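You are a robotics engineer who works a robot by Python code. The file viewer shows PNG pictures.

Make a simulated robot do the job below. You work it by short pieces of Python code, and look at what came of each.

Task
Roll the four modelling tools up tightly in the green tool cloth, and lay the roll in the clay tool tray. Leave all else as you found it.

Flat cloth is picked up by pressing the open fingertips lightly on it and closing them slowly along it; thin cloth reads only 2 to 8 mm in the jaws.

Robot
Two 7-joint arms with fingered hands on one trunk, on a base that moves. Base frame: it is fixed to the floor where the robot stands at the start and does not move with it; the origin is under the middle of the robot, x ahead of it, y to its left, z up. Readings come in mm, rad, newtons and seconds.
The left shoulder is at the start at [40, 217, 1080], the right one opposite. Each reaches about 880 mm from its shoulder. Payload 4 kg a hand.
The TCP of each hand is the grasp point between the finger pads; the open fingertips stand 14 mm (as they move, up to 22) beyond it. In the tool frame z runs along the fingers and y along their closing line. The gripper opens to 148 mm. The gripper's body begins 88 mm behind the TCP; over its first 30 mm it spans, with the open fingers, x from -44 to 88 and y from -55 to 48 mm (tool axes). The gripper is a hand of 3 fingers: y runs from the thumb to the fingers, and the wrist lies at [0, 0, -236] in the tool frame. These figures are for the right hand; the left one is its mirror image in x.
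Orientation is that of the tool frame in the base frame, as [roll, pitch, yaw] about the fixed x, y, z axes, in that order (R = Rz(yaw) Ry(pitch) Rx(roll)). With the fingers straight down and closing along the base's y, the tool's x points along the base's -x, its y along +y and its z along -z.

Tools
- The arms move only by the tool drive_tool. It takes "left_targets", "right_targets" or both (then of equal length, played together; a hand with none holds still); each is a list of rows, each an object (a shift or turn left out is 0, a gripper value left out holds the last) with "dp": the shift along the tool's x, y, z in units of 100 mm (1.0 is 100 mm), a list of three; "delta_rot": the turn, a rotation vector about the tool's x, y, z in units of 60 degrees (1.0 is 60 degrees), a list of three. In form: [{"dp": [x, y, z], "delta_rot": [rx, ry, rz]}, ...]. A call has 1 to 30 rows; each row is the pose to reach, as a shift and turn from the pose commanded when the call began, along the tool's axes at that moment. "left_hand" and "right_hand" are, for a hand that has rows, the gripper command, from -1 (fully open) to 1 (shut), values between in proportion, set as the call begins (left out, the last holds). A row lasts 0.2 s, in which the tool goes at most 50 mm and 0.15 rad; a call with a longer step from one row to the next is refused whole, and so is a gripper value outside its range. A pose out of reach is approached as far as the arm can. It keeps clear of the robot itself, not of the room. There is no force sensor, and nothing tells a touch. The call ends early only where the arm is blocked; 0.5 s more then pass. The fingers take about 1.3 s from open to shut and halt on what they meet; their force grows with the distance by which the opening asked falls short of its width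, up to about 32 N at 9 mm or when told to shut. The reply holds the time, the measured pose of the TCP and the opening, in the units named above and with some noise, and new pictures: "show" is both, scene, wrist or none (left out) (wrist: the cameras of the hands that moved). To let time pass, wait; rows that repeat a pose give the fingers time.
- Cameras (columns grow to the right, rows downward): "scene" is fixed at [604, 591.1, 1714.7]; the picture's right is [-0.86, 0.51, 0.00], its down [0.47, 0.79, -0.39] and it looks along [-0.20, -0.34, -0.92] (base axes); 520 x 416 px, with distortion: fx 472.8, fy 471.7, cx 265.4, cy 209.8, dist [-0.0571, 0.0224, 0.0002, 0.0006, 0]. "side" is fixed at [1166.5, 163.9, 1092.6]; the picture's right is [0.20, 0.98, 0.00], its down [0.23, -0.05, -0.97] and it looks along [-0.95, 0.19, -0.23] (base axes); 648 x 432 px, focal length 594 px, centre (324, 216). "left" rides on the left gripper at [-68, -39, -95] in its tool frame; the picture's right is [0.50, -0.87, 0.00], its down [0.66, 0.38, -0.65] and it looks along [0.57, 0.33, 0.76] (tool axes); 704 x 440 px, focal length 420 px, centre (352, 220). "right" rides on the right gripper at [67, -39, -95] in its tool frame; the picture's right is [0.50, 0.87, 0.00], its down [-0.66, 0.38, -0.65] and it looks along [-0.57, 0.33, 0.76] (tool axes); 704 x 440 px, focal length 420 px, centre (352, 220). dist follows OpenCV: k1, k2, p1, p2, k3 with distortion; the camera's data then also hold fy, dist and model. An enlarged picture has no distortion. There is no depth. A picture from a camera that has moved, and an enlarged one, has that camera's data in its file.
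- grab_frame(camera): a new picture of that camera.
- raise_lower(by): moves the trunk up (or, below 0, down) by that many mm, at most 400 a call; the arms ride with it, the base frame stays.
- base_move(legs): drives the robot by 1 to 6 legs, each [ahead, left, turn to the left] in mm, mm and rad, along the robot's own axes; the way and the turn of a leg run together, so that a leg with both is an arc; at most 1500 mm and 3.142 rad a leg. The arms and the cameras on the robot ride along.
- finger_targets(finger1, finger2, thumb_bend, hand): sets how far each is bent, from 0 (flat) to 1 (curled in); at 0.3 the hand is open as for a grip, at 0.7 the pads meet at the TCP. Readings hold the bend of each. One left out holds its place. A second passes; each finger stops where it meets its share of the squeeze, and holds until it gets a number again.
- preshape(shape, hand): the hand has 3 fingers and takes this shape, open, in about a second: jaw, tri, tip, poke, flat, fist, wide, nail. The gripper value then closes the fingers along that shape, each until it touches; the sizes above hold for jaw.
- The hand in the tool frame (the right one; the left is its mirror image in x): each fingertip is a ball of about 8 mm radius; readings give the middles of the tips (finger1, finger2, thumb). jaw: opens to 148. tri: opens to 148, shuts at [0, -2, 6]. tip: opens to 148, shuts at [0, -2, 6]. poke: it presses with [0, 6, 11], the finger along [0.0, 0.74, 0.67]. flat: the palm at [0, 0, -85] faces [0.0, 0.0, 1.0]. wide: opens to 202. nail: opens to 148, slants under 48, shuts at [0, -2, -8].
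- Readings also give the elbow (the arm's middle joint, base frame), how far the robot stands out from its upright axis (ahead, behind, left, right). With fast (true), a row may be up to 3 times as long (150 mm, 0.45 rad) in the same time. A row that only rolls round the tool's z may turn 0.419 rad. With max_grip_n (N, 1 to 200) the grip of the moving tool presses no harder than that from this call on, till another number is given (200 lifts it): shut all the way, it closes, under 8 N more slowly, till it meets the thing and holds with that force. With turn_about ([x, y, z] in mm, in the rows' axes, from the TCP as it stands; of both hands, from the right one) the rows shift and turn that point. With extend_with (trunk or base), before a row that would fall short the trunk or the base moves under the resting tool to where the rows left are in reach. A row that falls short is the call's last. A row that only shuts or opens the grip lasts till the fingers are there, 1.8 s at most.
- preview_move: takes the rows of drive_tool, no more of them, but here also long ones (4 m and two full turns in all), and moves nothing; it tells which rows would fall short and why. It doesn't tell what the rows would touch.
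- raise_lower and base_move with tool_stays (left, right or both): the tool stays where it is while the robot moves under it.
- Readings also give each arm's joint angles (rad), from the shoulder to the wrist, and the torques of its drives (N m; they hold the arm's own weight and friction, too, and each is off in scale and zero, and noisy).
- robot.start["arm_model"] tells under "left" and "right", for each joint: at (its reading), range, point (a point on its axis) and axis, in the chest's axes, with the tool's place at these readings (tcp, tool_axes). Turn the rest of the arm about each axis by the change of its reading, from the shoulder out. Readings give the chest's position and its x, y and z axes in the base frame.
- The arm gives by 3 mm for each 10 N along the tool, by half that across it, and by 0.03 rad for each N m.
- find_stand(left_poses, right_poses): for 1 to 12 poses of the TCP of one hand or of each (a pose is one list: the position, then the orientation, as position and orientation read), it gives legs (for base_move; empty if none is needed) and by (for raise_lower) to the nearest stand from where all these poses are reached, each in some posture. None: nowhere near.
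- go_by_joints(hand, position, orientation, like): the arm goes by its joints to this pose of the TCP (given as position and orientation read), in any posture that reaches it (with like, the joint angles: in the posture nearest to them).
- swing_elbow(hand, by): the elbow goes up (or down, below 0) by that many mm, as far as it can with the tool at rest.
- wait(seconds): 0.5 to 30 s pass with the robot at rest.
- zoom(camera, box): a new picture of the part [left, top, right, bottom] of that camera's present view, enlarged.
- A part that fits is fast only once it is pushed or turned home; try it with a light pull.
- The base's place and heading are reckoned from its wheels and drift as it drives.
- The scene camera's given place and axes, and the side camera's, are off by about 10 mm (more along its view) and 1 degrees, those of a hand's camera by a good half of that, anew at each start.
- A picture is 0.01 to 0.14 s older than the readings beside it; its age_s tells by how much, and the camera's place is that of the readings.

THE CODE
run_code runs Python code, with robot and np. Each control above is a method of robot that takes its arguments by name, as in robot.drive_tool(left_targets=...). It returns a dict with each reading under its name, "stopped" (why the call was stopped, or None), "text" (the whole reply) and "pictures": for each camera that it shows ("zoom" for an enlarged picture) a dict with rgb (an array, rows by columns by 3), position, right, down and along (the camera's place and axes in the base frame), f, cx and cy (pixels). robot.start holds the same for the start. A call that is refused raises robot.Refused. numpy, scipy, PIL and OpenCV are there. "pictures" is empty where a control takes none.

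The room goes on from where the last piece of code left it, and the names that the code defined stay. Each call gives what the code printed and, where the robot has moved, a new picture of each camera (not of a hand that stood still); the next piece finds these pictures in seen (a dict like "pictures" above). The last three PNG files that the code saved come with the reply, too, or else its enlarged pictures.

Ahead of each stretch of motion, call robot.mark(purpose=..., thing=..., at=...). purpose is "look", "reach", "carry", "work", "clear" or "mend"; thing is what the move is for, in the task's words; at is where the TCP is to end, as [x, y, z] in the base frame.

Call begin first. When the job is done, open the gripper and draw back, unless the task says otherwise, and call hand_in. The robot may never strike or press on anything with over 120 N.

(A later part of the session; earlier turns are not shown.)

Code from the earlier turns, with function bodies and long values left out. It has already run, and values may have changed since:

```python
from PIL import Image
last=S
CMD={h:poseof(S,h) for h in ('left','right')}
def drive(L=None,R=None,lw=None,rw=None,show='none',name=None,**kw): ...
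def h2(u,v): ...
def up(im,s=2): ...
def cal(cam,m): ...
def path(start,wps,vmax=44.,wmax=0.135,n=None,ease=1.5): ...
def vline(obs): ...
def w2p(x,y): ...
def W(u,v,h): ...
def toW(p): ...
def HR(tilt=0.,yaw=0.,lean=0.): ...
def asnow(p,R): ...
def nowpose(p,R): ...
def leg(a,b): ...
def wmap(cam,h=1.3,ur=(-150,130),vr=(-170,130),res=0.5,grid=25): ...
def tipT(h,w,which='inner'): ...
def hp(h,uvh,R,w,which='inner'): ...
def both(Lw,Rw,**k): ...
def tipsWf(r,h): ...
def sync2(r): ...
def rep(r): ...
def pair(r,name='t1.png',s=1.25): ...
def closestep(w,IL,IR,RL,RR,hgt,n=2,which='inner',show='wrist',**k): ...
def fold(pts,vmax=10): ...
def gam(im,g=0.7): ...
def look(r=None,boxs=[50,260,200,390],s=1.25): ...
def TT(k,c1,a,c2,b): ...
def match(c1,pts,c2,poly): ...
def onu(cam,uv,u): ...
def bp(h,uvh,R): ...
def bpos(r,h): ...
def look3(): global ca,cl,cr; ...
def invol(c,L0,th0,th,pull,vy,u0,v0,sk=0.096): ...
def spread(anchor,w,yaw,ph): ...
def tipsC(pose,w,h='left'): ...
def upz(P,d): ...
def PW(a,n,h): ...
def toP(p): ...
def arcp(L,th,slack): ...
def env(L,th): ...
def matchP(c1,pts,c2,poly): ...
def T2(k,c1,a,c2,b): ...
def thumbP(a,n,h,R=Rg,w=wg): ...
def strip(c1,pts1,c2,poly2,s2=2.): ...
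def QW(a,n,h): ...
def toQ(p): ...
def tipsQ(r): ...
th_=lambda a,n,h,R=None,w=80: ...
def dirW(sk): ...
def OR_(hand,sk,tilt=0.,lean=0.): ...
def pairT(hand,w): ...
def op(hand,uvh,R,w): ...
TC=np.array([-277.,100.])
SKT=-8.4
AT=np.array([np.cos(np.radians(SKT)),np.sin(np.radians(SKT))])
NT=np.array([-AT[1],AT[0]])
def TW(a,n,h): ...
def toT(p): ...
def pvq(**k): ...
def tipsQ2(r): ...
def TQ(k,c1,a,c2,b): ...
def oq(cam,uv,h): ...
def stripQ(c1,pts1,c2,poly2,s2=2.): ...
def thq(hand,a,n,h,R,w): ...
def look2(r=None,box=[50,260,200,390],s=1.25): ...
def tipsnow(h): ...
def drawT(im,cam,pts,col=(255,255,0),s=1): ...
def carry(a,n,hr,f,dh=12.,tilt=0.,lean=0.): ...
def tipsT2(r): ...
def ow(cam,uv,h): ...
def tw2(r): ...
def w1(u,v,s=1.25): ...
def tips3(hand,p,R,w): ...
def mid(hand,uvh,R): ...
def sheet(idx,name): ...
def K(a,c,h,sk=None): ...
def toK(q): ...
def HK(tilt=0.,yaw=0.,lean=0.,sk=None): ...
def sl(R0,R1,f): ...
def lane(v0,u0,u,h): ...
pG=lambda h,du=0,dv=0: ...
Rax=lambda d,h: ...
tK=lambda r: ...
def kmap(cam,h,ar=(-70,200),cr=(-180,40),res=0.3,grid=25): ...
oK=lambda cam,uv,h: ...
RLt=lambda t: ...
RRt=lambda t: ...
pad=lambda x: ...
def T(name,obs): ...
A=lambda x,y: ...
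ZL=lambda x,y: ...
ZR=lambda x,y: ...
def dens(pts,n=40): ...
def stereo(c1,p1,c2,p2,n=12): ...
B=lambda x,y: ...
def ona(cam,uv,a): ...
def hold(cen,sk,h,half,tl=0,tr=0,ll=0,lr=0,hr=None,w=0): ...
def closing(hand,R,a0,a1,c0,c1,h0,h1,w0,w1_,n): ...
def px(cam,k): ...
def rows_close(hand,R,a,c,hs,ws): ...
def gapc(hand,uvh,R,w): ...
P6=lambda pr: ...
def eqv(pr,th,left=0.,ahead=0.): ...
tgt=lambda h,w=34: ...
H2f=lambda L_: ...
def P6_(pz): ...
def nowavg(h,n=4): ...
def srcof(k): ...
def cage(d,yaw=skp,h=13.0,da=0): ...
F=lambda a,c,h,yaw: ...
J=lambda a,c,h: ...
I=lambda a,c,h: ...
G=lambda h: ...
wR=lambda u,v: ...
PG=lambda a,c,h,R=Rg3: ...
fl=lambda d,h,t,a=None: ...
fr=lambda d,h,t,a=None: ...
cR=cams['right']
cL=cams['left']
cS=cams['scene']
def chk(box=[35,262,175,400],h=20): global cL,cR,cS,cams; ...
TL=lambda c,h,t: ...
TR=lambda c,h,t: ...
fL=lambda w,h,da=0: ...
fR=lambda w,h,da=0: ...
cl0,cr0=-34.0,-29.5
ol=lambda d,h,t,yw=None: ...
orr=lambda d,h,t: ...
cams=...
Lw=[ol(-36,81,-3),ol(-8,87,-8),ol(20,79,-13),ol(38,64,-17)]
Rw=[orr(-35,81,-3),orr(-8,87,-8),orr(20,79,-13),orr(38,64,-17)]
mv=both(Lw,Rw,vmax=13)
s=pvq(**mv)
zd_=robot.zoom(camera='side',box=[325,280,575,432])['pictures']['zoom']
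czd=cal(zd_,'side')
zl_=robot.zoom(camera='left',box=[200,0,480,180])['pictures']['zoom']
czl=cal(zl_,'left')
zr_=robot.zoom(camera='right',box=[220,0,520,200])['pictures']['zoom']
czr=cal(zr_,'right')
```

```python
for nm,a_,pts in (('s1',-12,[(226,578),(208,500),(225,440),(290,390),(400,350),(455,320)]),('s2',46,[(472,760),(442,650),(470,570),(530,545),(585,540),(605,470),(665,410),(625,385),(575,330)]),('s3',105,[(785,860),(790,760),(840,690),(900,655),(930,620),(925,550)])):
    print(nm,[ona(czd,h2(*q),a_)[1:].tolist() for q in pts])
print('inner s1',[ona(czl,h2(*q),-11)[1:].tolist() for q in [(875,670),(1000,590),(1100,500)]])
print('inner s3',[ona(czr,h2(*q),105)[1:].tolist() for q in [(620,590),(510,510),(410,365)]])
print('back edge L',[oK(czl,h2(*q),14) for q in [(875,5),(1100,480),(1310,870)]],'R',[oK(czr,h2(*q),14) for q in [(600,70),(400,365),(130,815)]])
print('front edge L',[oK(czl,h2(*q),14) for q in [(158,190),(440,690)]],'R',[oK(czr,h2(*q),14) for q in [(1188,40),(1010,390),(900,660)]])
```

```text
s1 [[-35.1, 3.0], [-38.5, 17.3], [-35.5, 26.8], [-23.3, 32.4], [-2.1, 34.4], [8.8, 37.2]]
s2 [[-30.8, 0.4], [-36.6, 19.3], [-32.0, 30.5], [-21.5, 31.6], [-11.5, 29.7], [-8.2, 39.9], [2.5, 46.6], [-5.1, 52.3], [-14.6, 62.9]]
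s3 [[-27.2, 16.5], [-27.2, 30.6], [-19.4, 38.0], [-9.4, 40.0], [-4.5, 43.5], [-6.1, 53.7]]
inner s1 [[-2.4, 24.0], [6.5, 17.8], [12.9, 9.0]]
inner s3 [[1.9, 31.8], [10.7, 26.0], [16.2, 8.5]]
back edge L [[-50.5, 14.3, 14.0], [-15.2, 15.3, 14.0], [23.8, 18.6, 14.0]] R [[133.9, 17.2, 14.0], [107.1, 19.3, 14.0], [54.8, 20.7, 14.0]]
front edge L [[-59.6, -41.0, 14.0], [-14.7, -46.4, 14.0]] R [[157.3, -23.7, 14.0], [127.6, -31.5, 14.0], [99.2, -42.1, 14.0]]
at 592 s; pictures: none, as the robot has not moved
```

```python
ML=lambda c,h,t: mid('left',K(-17.5,c,h),HK(t,3,0)); MR=lambda c,h,t: mid('right',K(101,c,h),HK(t,2,0))
Lw=[ML(21,52,-18),ML(30,38,-18),ML(31,25,-18)]; Rw=[MR(25,53,-18),MR(33,39,-18),MR(33,26,-18)]
mv=both(Lw,Rw,vmax=9); s=pvq(**mv); print(len(mv['L']),s)
def chk2():
    global cams,cR,cL,cS,czd
    cams=look2(box=[35,262,175,400]); cR=cams['right']; cL=cams['left']; cS=cams['scene']
    zd_=robot.zoom(camera='side',box=[335,290,605,432])['pictures']['zoom']; czd=cal(zd_,'side')
    Image.fromarray(up(gam(zd_['rgb'],.65),2)).save('t3.png')
if s.startswith('every'):
    robot.mark(purpose='work',thing='green tool cloth: draw the outer layer tight behind the tools',at=[float(x) for x in Rw[-1][0]])
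    r=drive(**mv,name='outer down 3'); print(tK(r),r['left_bend'],r['right_bend'])
    chk2()
```

```text
8 left hand would fall short: row 3, 4, 5, 6, 7, 8 (row 3: joint 2 at its end (1 is at the shoulder); short by 4.0 mm and 0.0 rad; the last pose is in reach with the trunk
at 592 s; pictures: scene, side
```

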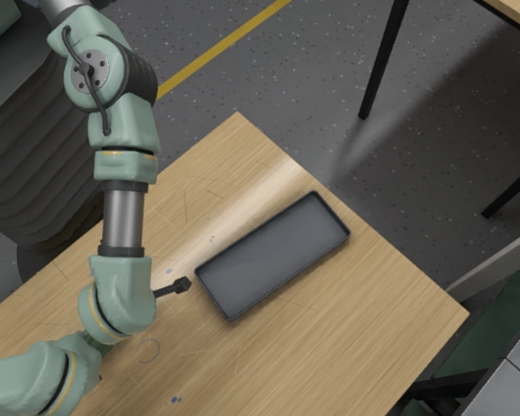

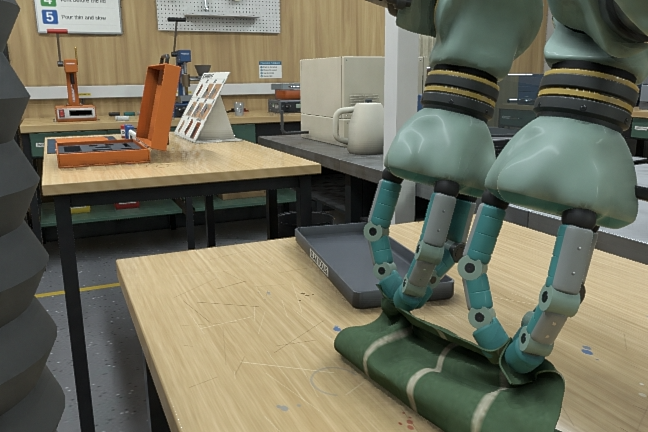

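```python
print(last['left_joint angles'])
for t in (-14,-11,-8,-4):
    Lw=[ML(21,52,(t-17)/2),ML(30,38,t),ML(31,25,t),ML(40,14,t)]
    print(t,pvq(L=path(CMD['left'],Lw,vmax=9)))
for a_ in (45,60):
    g=gapc('left',K(a_,-5,10),HK(0,2,0),80)
    print('grip',a_,pvq(L=path(CMD['left'],[mid('left',K(-10,20,70),HK(-5)),gapc('left',K(a_,-5,50),HK(0,2,0),80),g])))
print('tray',pvq(L=path(CMD['left'],[mid('left',K(-10,20,70),HK(-5)),mid('left',TW(10,-60,60),HK(0,0,0,sk=SKT)),mid('left',TW(10,10,14),HK(0,0,0,sk=SKT))])))
print(TC,AT,NT)
```

```text
[1.489, -0.342, -2.044, 0.757, -1.564, 1.677, 0.389]
-14 left hand would fall short: row 6, 7, 8, 9 (row 6: joint 2 at its end (1 is at the shoulder); short by 9.0 mm and 0.0 rad; the last pose is in reach with the trunk moved 
-11 left hand would fall short: row 8, 9 (row 8: joint 2 at its end (1 is at the shoulder); short by 4.0 mm and 0.0 rad; the last pose is in reach with the trunk moved by -50
-8 every row is in reach
-4 every row is in reach
grip 45 every row is in reach
grip 60 every row is in reach
tray every row is in reach
[-277.  100.] [ 1.  -0.1] [0.1 1. ]
at 592 s; pictures: scene, side
```

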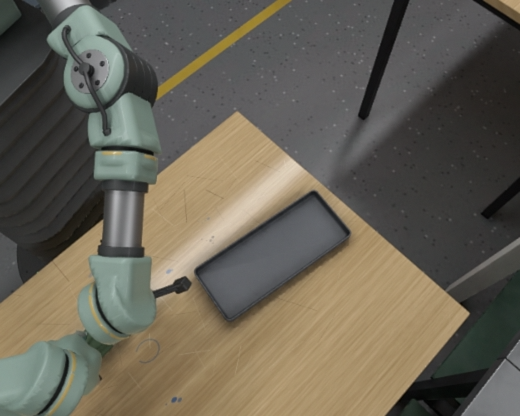

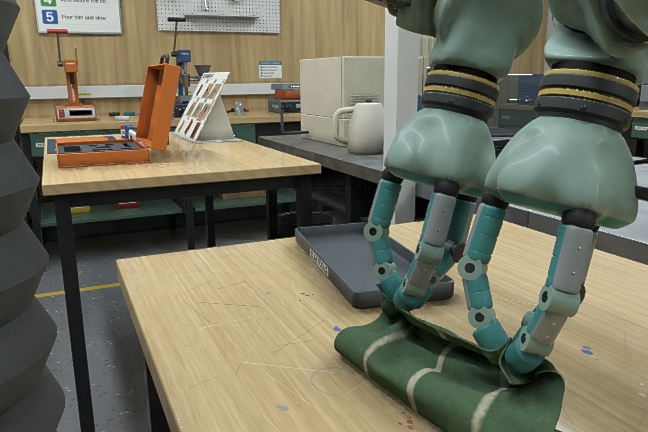

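```python
Lw=[ML(21,52,-12),ML(30,38,-8),ML(32,26,-8)]; Rw=[MR(25,53,-15),MR(33,39,-13),MR(34,27,-12)]
mv=both(Lw,Rw,vmax=9); s=pvq(**mv); print(len(mv['L']),s)
if s.startswith('every'):
    robot.mark(purpose='work',thing='green tool cloth: draw the outer layer tight behind the tools',at=[float(x) for x in Rw[-1][0]])
    r=drive(**mv,name='outer down 3'); print(tK(r),r['left_bend'],r['right_bend'])
    chk2()
```

```text
7 every row is in reach
{'left': [[-21.2, 29.2, 28.8], [-7.6, 26.5, 29.0], [-15.4, 38.9, 25.4]], 'right': [[109.7, 30.4, 28.4], [93.0, 29.9, 28.4], [99.6, 42.2, 24.6]]} [0.71, 0.69, 0.7] [0.69, 0.69, 0.7]
at 594 s; pictures: scene, right, left, side, t1.png, t2.png, t3.png
```

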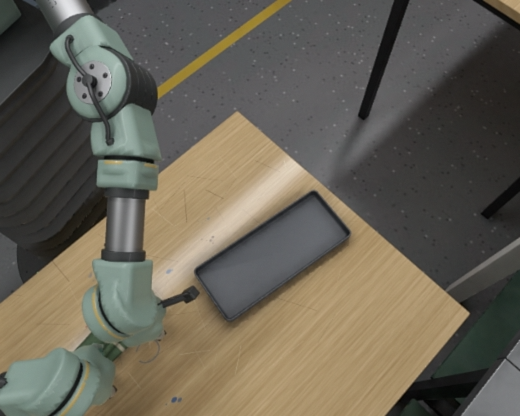

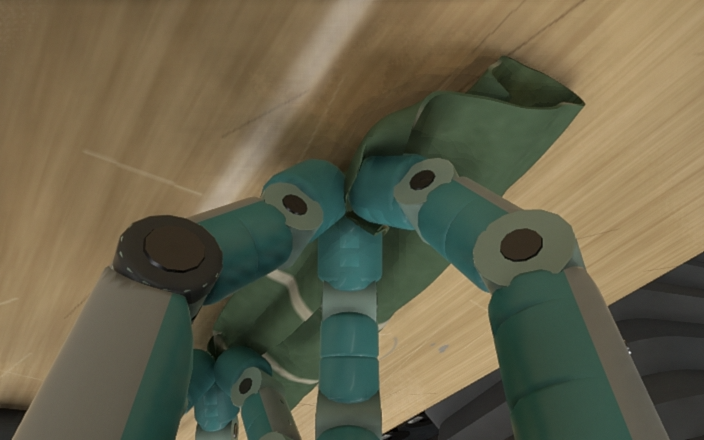

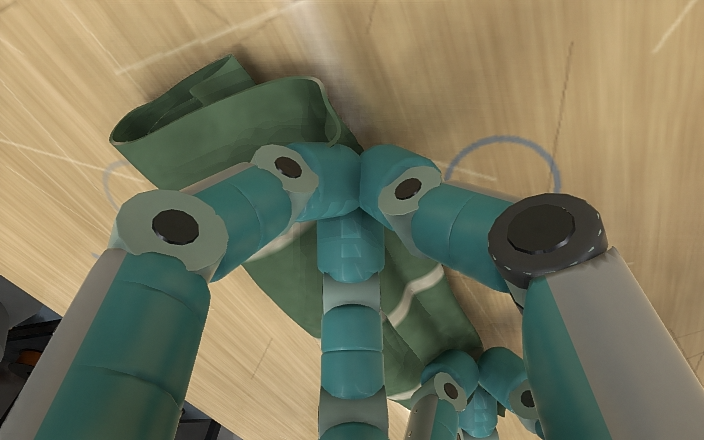

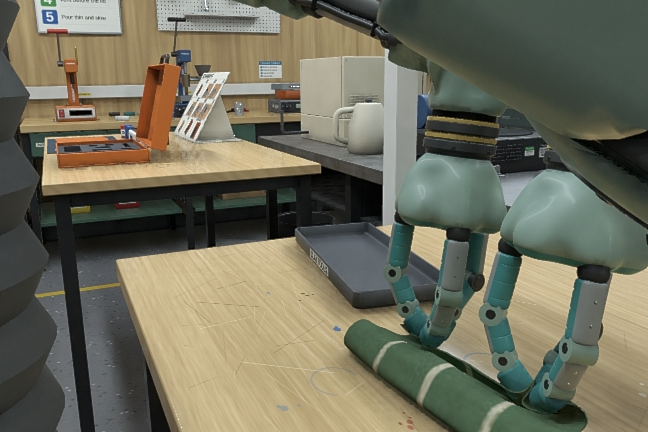

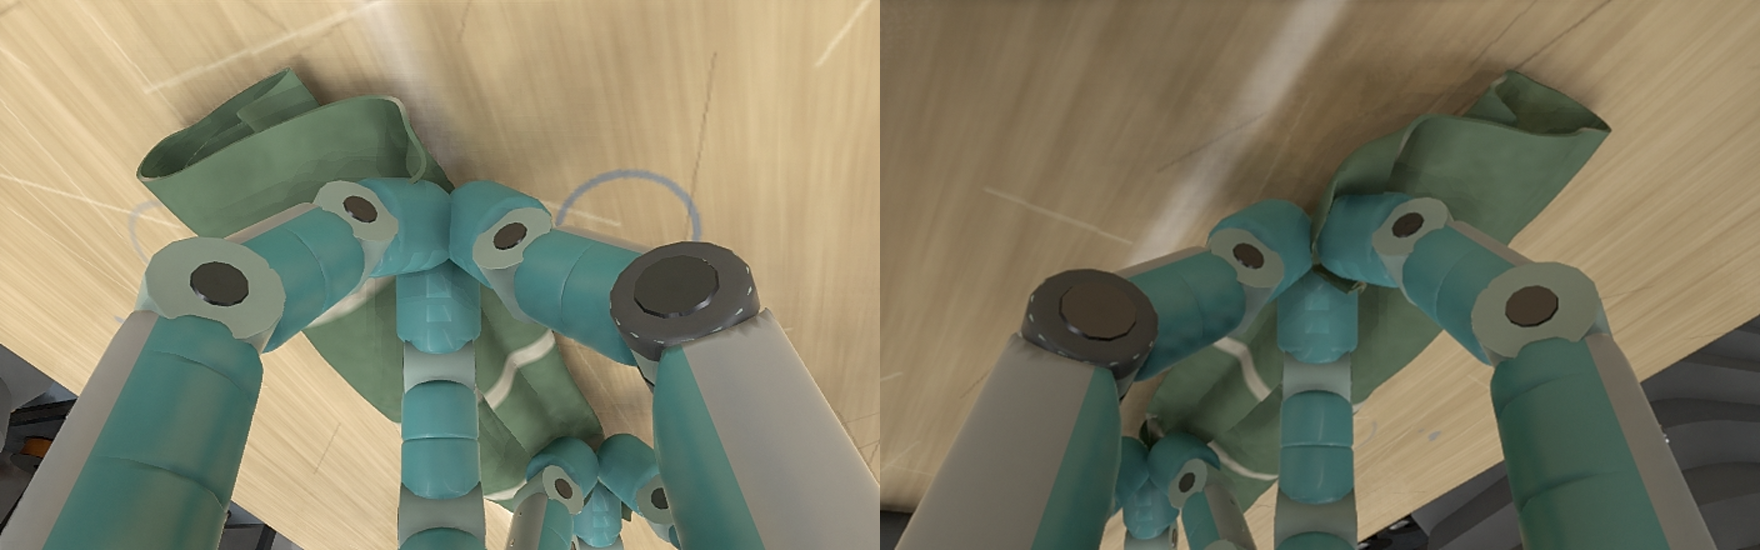

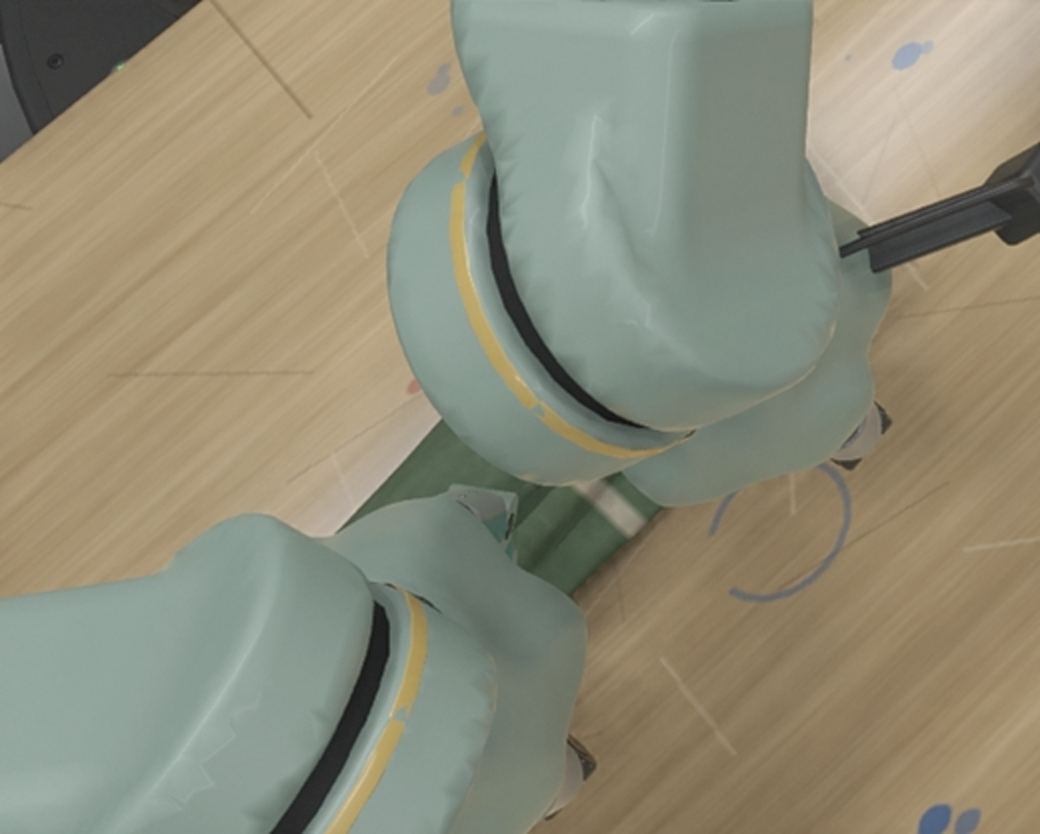

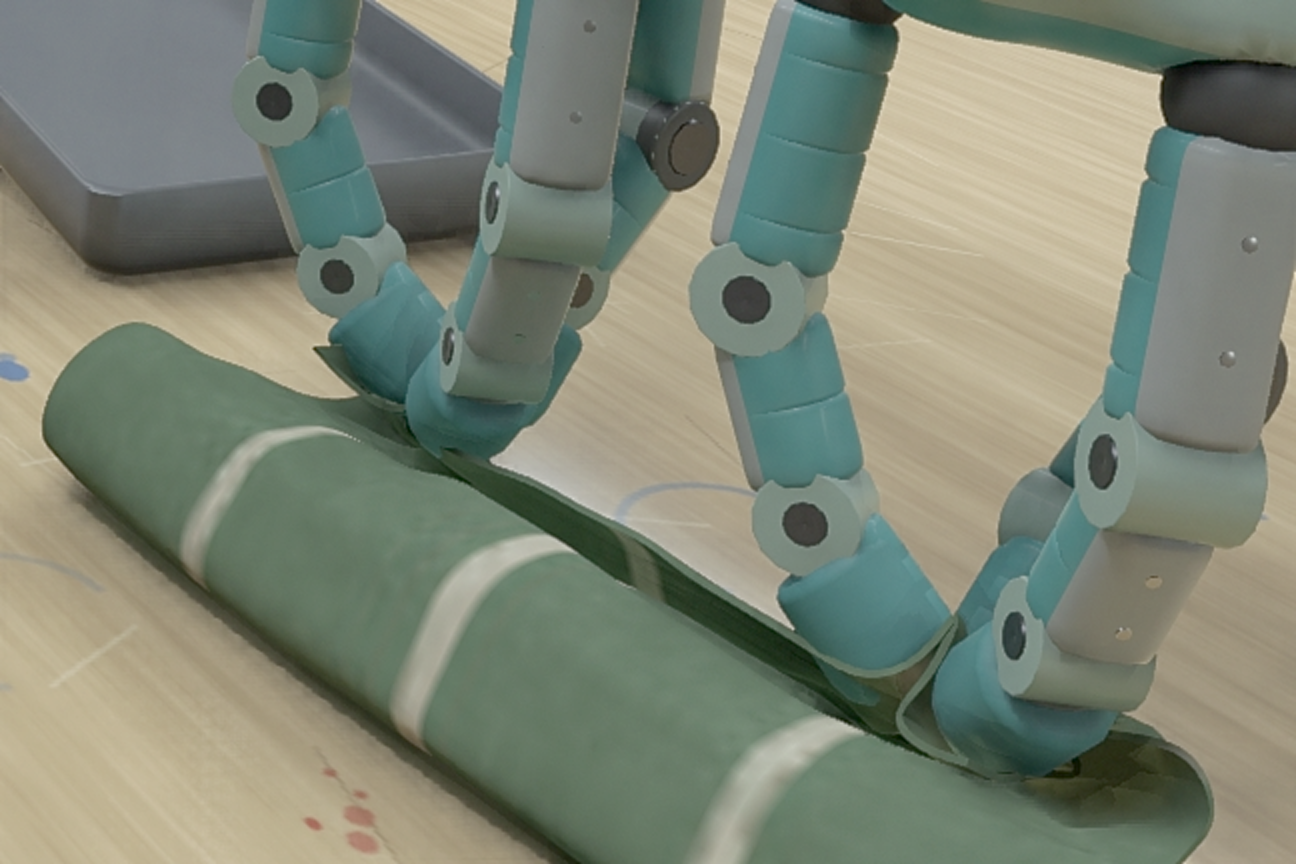

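```python
chk2()
print(tK(last))
print(last['text'][:1500])
```

```text
{'left': [[-21.2, 29.2, 28.8], [-7.6, 26.5, 29.0], [-15.4, 38.9, 25.4]], 'right': [[109.7, 30.4, 28.4], [93.0, 29.9, 28.4], [99.6, 42.2, 24.6]]}
time_s: 594.0
left_position: [700.6, 364.4, 882.8]
left_orientation: [2.994, 0.007, 0.34]
left_grip_width: 0.1
left_shape: jaw
left_bend: [0.71, 0.69, 0.7]
left_fingertips: [[-5.8, 2.5, 5.2], [7.6, 5.8, 5.4], [0.4, -7.3, 7.2]]
left_joint angles: [1.429, -0.347, -2.066, 0.745, -1.641, 1.497, 0.489]
left_joint torques: [17.71, -2.6, 3.05, -1.42, -0.02, 0.14, -0.08]
left_elbow: [565.3, 163.8, 1221.9]
right_position: [810.5, 400.7, 882.5]
right_orientation: [2.929, 0.011, 0.332]
right_grip_width: 0.0
right_shape: jaw
right_bend: [0.69, 0.69, 0.7]
right_fingertips: [[9.3, 4.1, 5.8], [-7.4, 4.0, 5.9], [-0.3, -8.6, 7.0]]
right_joint angles: [0.881, 0.658, -0.956, 1.543, 2.033, -2.293, -1.473]
right_joint torques: [15.91, 3.53, 5.5, 3.46, 0.12, 0.11, 0.03]
right_elbow: [1037.7, 301.6, 1099.5]
left joints allow a turn about the tool's z of: [3.491, -2.443]
right joints allow a turn about the tool's z of: [4.712, -1.745]
trunk travel left (down, up): [-450.0, 56.0]
robot x, y, heading: [785.4, -138.7, 2.022]
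stands out: [579.0, 276.0, 285.0, 504.0]
chest position: [783.2, -130.6, 1279.2]
chest axes: [[-0.4359, 0.9, -0.0049], [-0.9, -0.4359, 0.002], [-0.0003, 0.0052, 1.0]]
at 594 s; pictures: t1.png, t2.png, t3.png
```

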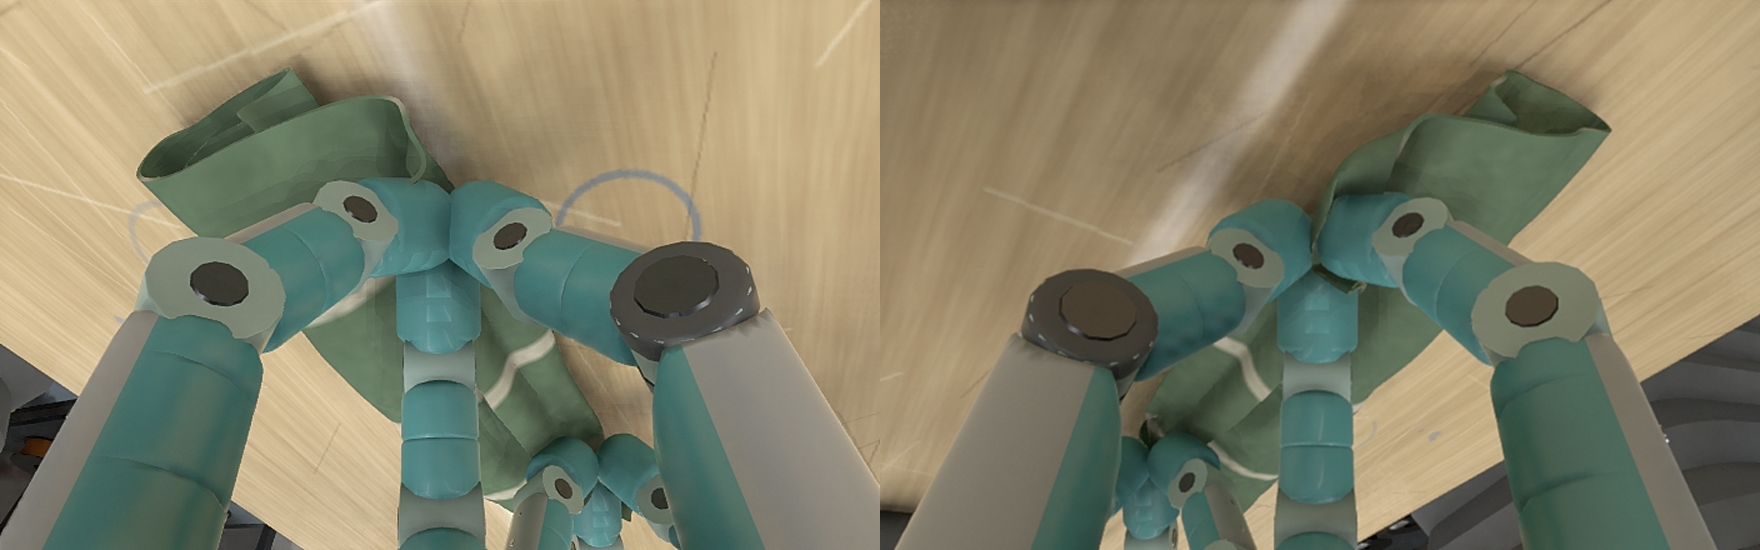

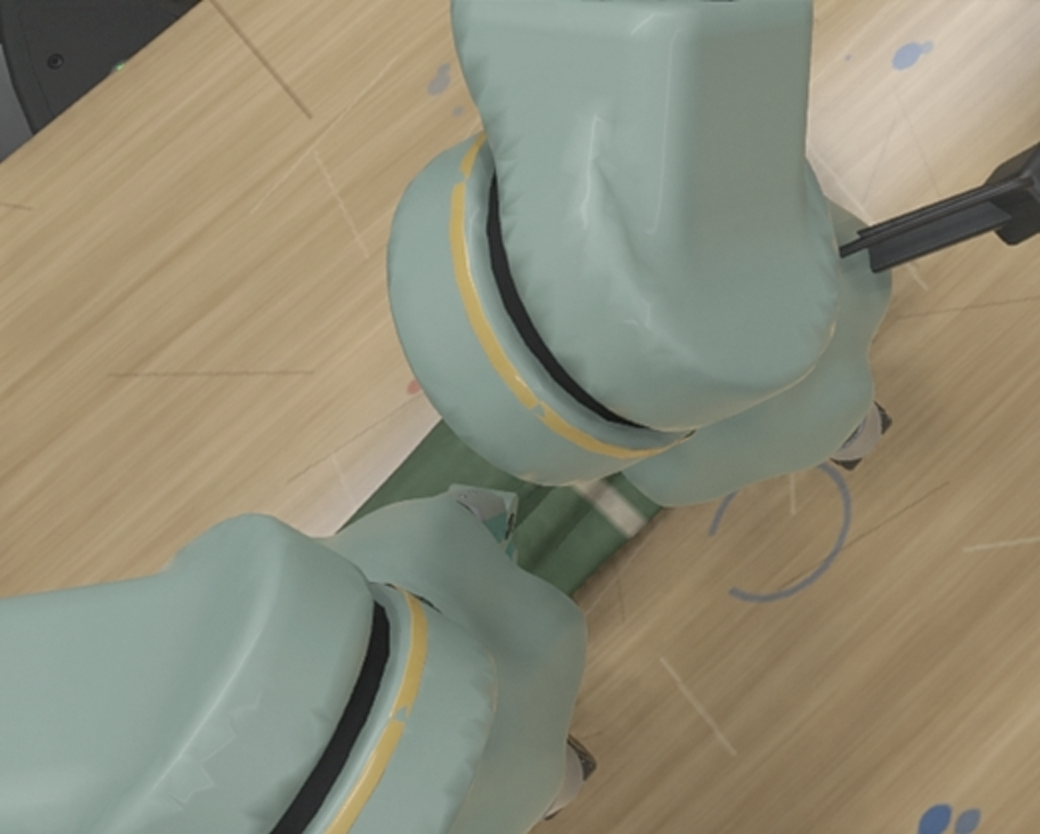

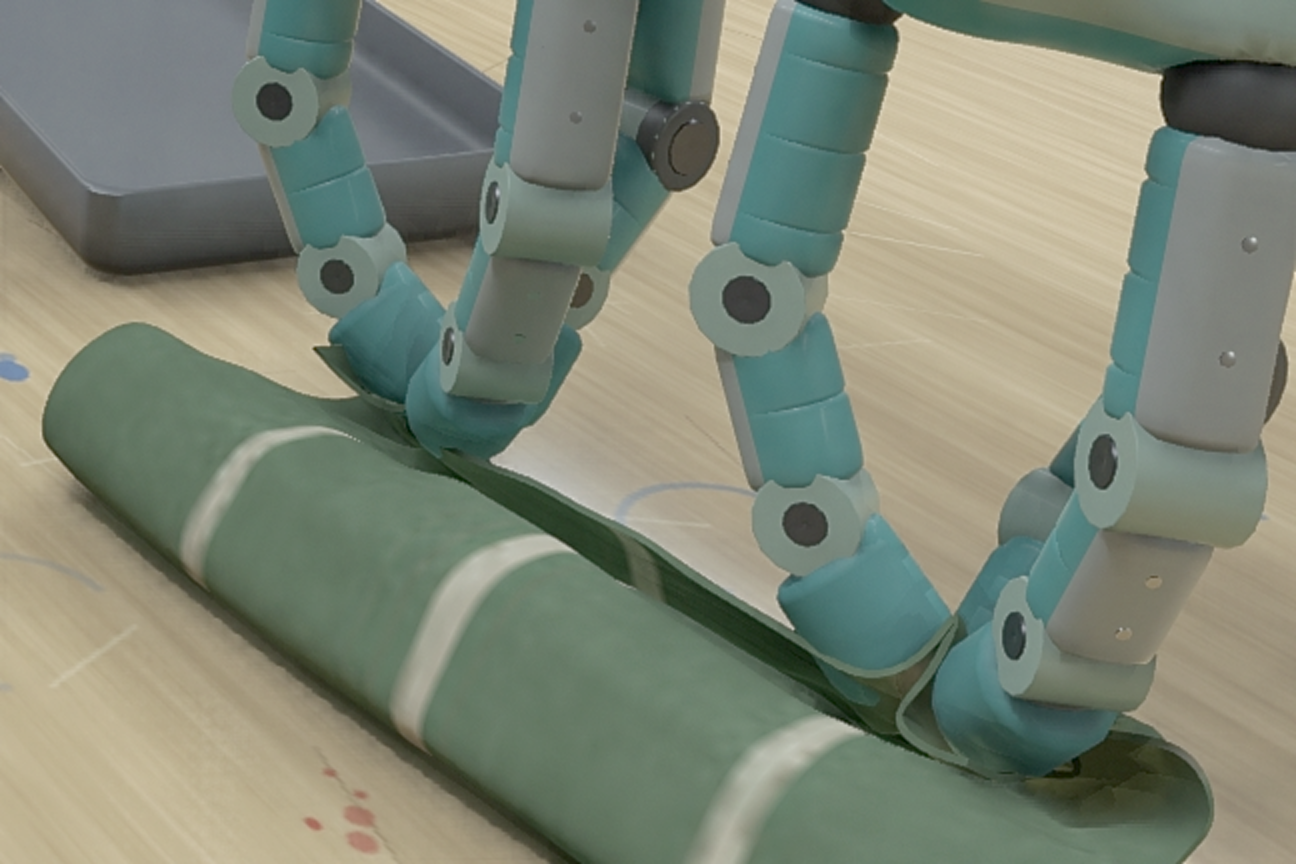

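```python
zl=robot.zoom(camera='left',box=[90,30,400,224])['pictures']['zoom']; czl=cal(zl,'left')
zr=robot.zoom(camera='right',box=[320,30,630,224])['pictures']['zoom']; czr=cal(zr,'right')
Image.fromarray(up(gam(zl['rgb'],.6),2)).save('t1.png')
Image.fromarray(up(gam(zr['rgb'],.6),2)).save('t2.png')
print(zl['rgb'].shape)
```

```text
(440, 704, 3)
at 594 s; pictures: t1.png, t2.png
```

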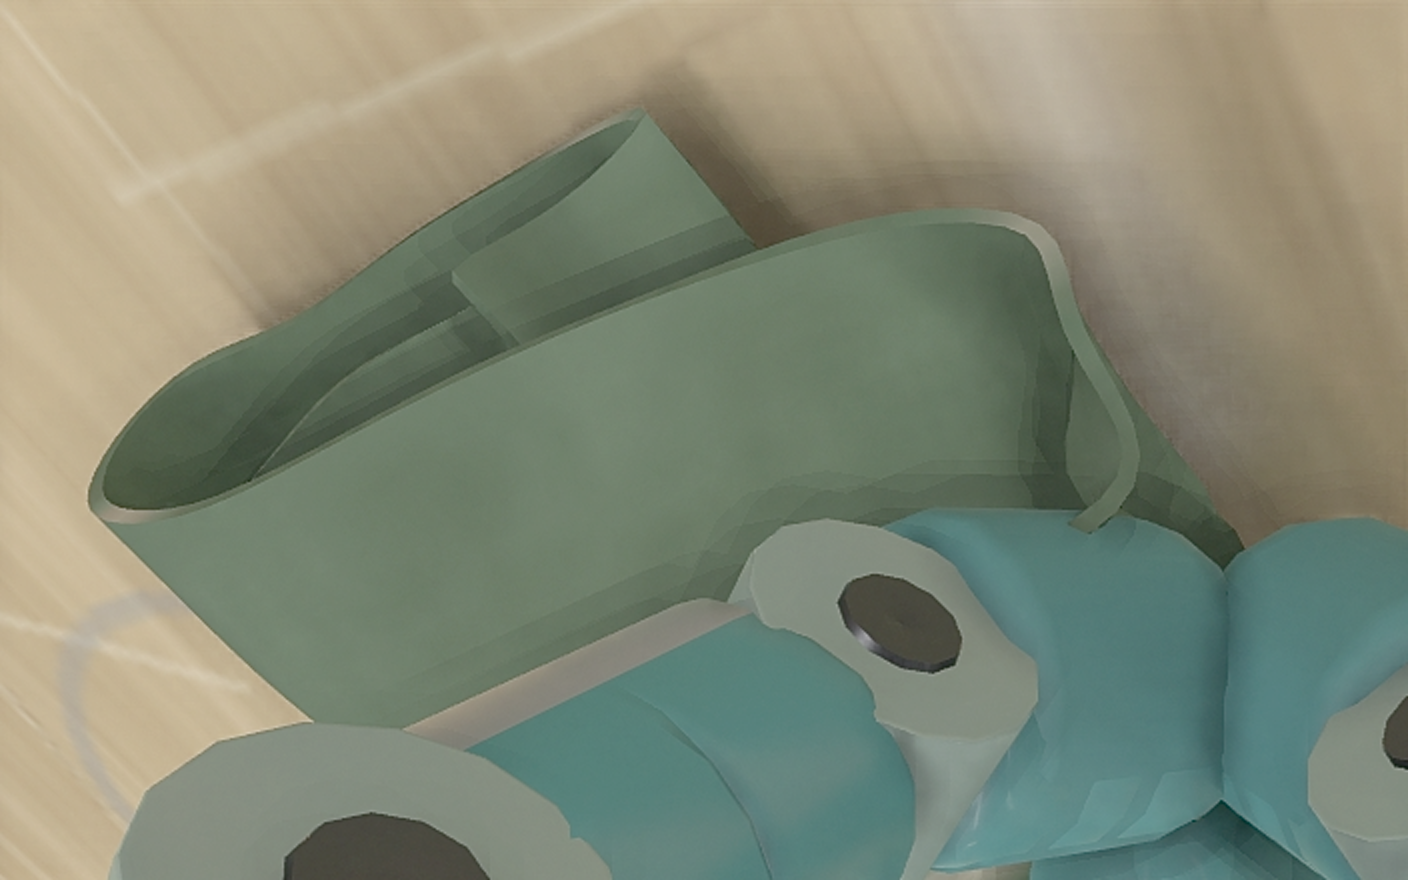

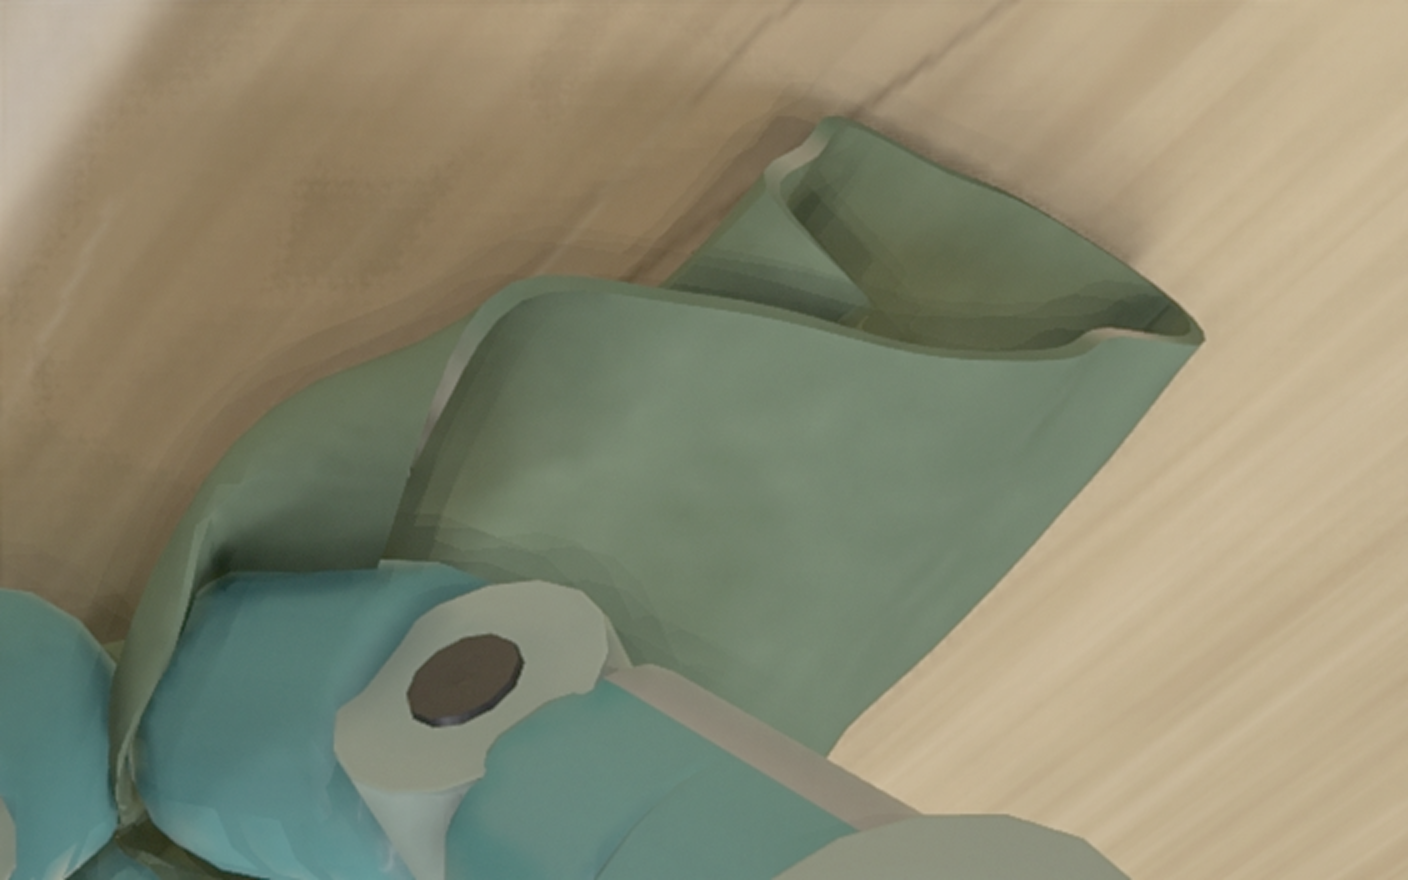

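```python
z2=lambda u,v:((u+.5)/2-.5,(v+.5)/2-.5)
print('left end')
for nm,uv in [('inner hem?',(452,275)),('in',(560,210)),('back',(645,112)),('bot',(500,185)),('bot2',(320,305)),('front low',(200,365)),('front',(90,495)),('top',(250,487)),('top2',(520,350)),('top3',(760,255)),('top4',(960,215)),('lip',(1040,235)),('lip2',(1130,440))]:
    print(nm,[ona(czl,z2(*uv),a).tolist() for a in (-60,)], oK(czl,z2(*uv),1))
print('right end')
for nm,uv in [('back',(830,120)),('in',(775,180)),('in2',(870,305)),('bot',(1000,190)),('front',(1203,340)),('top',(1000,355)),('top2',(660,290)),('lip',(520,285)),('lip2',(410,470))]:
    print(nm,[ona(czr,z2(*uv),a).tolist() for a in (152,)], oK(czr,z2(*uv),1))
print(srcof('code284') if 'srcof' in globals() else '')
```

```text
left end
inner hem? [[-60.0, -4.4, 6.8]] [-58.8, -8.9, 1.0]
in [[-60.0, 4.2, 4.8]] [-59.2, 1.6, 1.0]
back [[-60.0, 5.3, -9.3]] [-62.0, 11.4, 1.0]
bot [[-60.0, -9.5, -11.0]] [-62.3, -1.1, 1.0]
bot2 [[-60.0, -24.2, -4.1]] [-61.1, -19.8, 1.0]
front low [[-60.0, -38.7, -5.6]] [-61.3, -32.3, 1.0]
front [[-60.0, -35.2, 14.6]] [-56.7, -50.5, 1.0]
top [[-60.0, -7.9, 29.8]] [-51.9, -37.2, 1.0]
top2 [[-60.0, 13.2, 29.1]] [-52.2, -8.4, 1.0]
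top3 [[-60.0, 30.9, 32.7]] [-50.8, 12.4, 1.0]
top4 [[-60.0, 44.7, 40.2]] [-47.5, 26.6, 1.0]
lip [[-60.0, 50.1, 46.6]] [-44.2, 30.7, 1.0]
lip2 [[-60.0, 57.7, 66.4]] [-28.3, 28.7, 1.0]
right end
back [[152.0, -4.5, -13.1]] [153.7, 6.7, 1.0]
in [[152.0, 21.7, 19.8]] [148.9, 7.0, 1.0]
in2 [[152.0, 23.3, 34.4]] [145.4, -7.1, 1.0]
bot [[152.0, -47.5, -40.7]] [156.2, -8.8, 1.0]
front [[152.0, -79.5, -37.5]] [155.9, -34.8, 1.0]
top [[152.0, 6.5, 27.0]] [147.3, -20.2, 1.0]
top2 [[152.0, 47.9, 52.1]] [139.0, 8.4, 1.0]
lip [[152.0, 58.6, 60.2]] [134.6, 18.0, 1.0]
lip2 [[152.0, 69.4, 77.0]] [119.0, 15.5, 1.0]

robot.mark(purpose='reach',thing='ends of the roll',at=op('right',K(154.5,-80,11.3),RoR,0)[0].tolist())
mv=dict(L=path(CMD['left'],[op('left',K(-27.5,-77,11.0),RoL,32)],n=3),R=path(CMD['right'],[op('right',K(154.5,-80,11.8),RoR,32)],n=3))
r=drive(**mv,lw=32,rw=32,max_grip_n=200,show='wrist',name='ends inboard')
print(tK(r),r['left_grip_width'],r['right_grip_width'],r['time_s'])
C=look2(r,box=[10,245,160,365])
at 594 s; pictures: none, as the robot has not moved
```

```python
for nm,pts,a0 in [('s1',[(205,580),(190,545),(205,505),(240,460),(280,435),(320,430),(355,437)],-7),('s2',[(425,742),(405,705),(415,660),(445,605),(490,560),(530,545),(572,550)],46),('s3',[(715,860),(735,800),(775,755),(820,728),(862,733)],99)]:
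    print(nm, oK(czd,z2(*pts[0]),2))
    for a in (a0-3,a0+3):
        print(a,[ona(czd,z2(*uv),a)[1:].tolist() for uv in pts])
# front silhouette
print([oK(czd,z2(*uv),5) for uv in [(70,480),(200,585),(420,745),(590,860)]])
```

```text
s1 [-15.4, -23.8, 2.0]
-10 [[-27.5, 5.5], [-30.6, 12.8], [-27.7, 19.5], [-20.6, 26.1], [-12.3, 28.8], [-3.8, 27.7], [3.7, 24.6]]
-4 [[-31.5, 9.3], [-34.6, 16.6], [-31.7, 23.1], [-24.7, 29.6], [-16.6, 32.2], [-8.3, 31.2], [-0.8, 28.2]]
s2 [45.0, -23.1, 2.0]
43 [[-21.5, 0.4], [-25.6, 8.1], [-23.9, 15.3], [-18.4, 23.2], [-9.7, 28.6], [-1.7, 29.1], [7.0, 26.0]]
49 [[-26.3, 5.0], [-30.4, 12.5], [-28.7, 19.6], [-23.2, 27.3], [-14.8, 32.6], [-6.9, 33.1], [1.6, 30.1]]
s3 [91.0, -6.4, 2.0]
96 [[-11.4, 6.4], [-8.2, 15.0], [-0.9, 19.9], [7.7, 21.6], [16.3, 18.3]]
102 [[-17.5, 11.8], [-14.3, 20.1], [-7.2, 24.9], [1.2, 26.6], [9.6, 23.4]]
[[-55.0, -27.4, 5.0], [-9.7, -28.7, 5.0], [49.3, -27.5, 5.0], [85.6, -25.3, 5.0]]
at 594 s; pictures: none, as the robot has not moved
```

```python
robot.mark(purpose='work',thing='outer hem of the green tool cloth',at=ML(34,14,-8)[0].tolist())
mv=both([ML(34,14,-8)],[MR(35,14.5,-12)],vmax=5)
print(len(mv['L'])); pvq(**mv)
r=drive(**mv,max_grip_n=12,name='hem down')
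print(tK(r),r['left_grip_width'],r['right_grip_width'],r['time_s'])
chk2()
```

```text
5
{'left': [[-21.8, 30.6, 16.1], [-8.3, 27.9, 16.3], [-16.0, 40.2, 12.7]], 'right': [[111.5, 30.0, 14.4], [94.8, 29.5, 14.4], [101.5, 41.8, 10.6]]} 0.1 0.0 595.3
at 595 s; pictures: scene, right, left, side, t1.png, t2.png, t3.png
```

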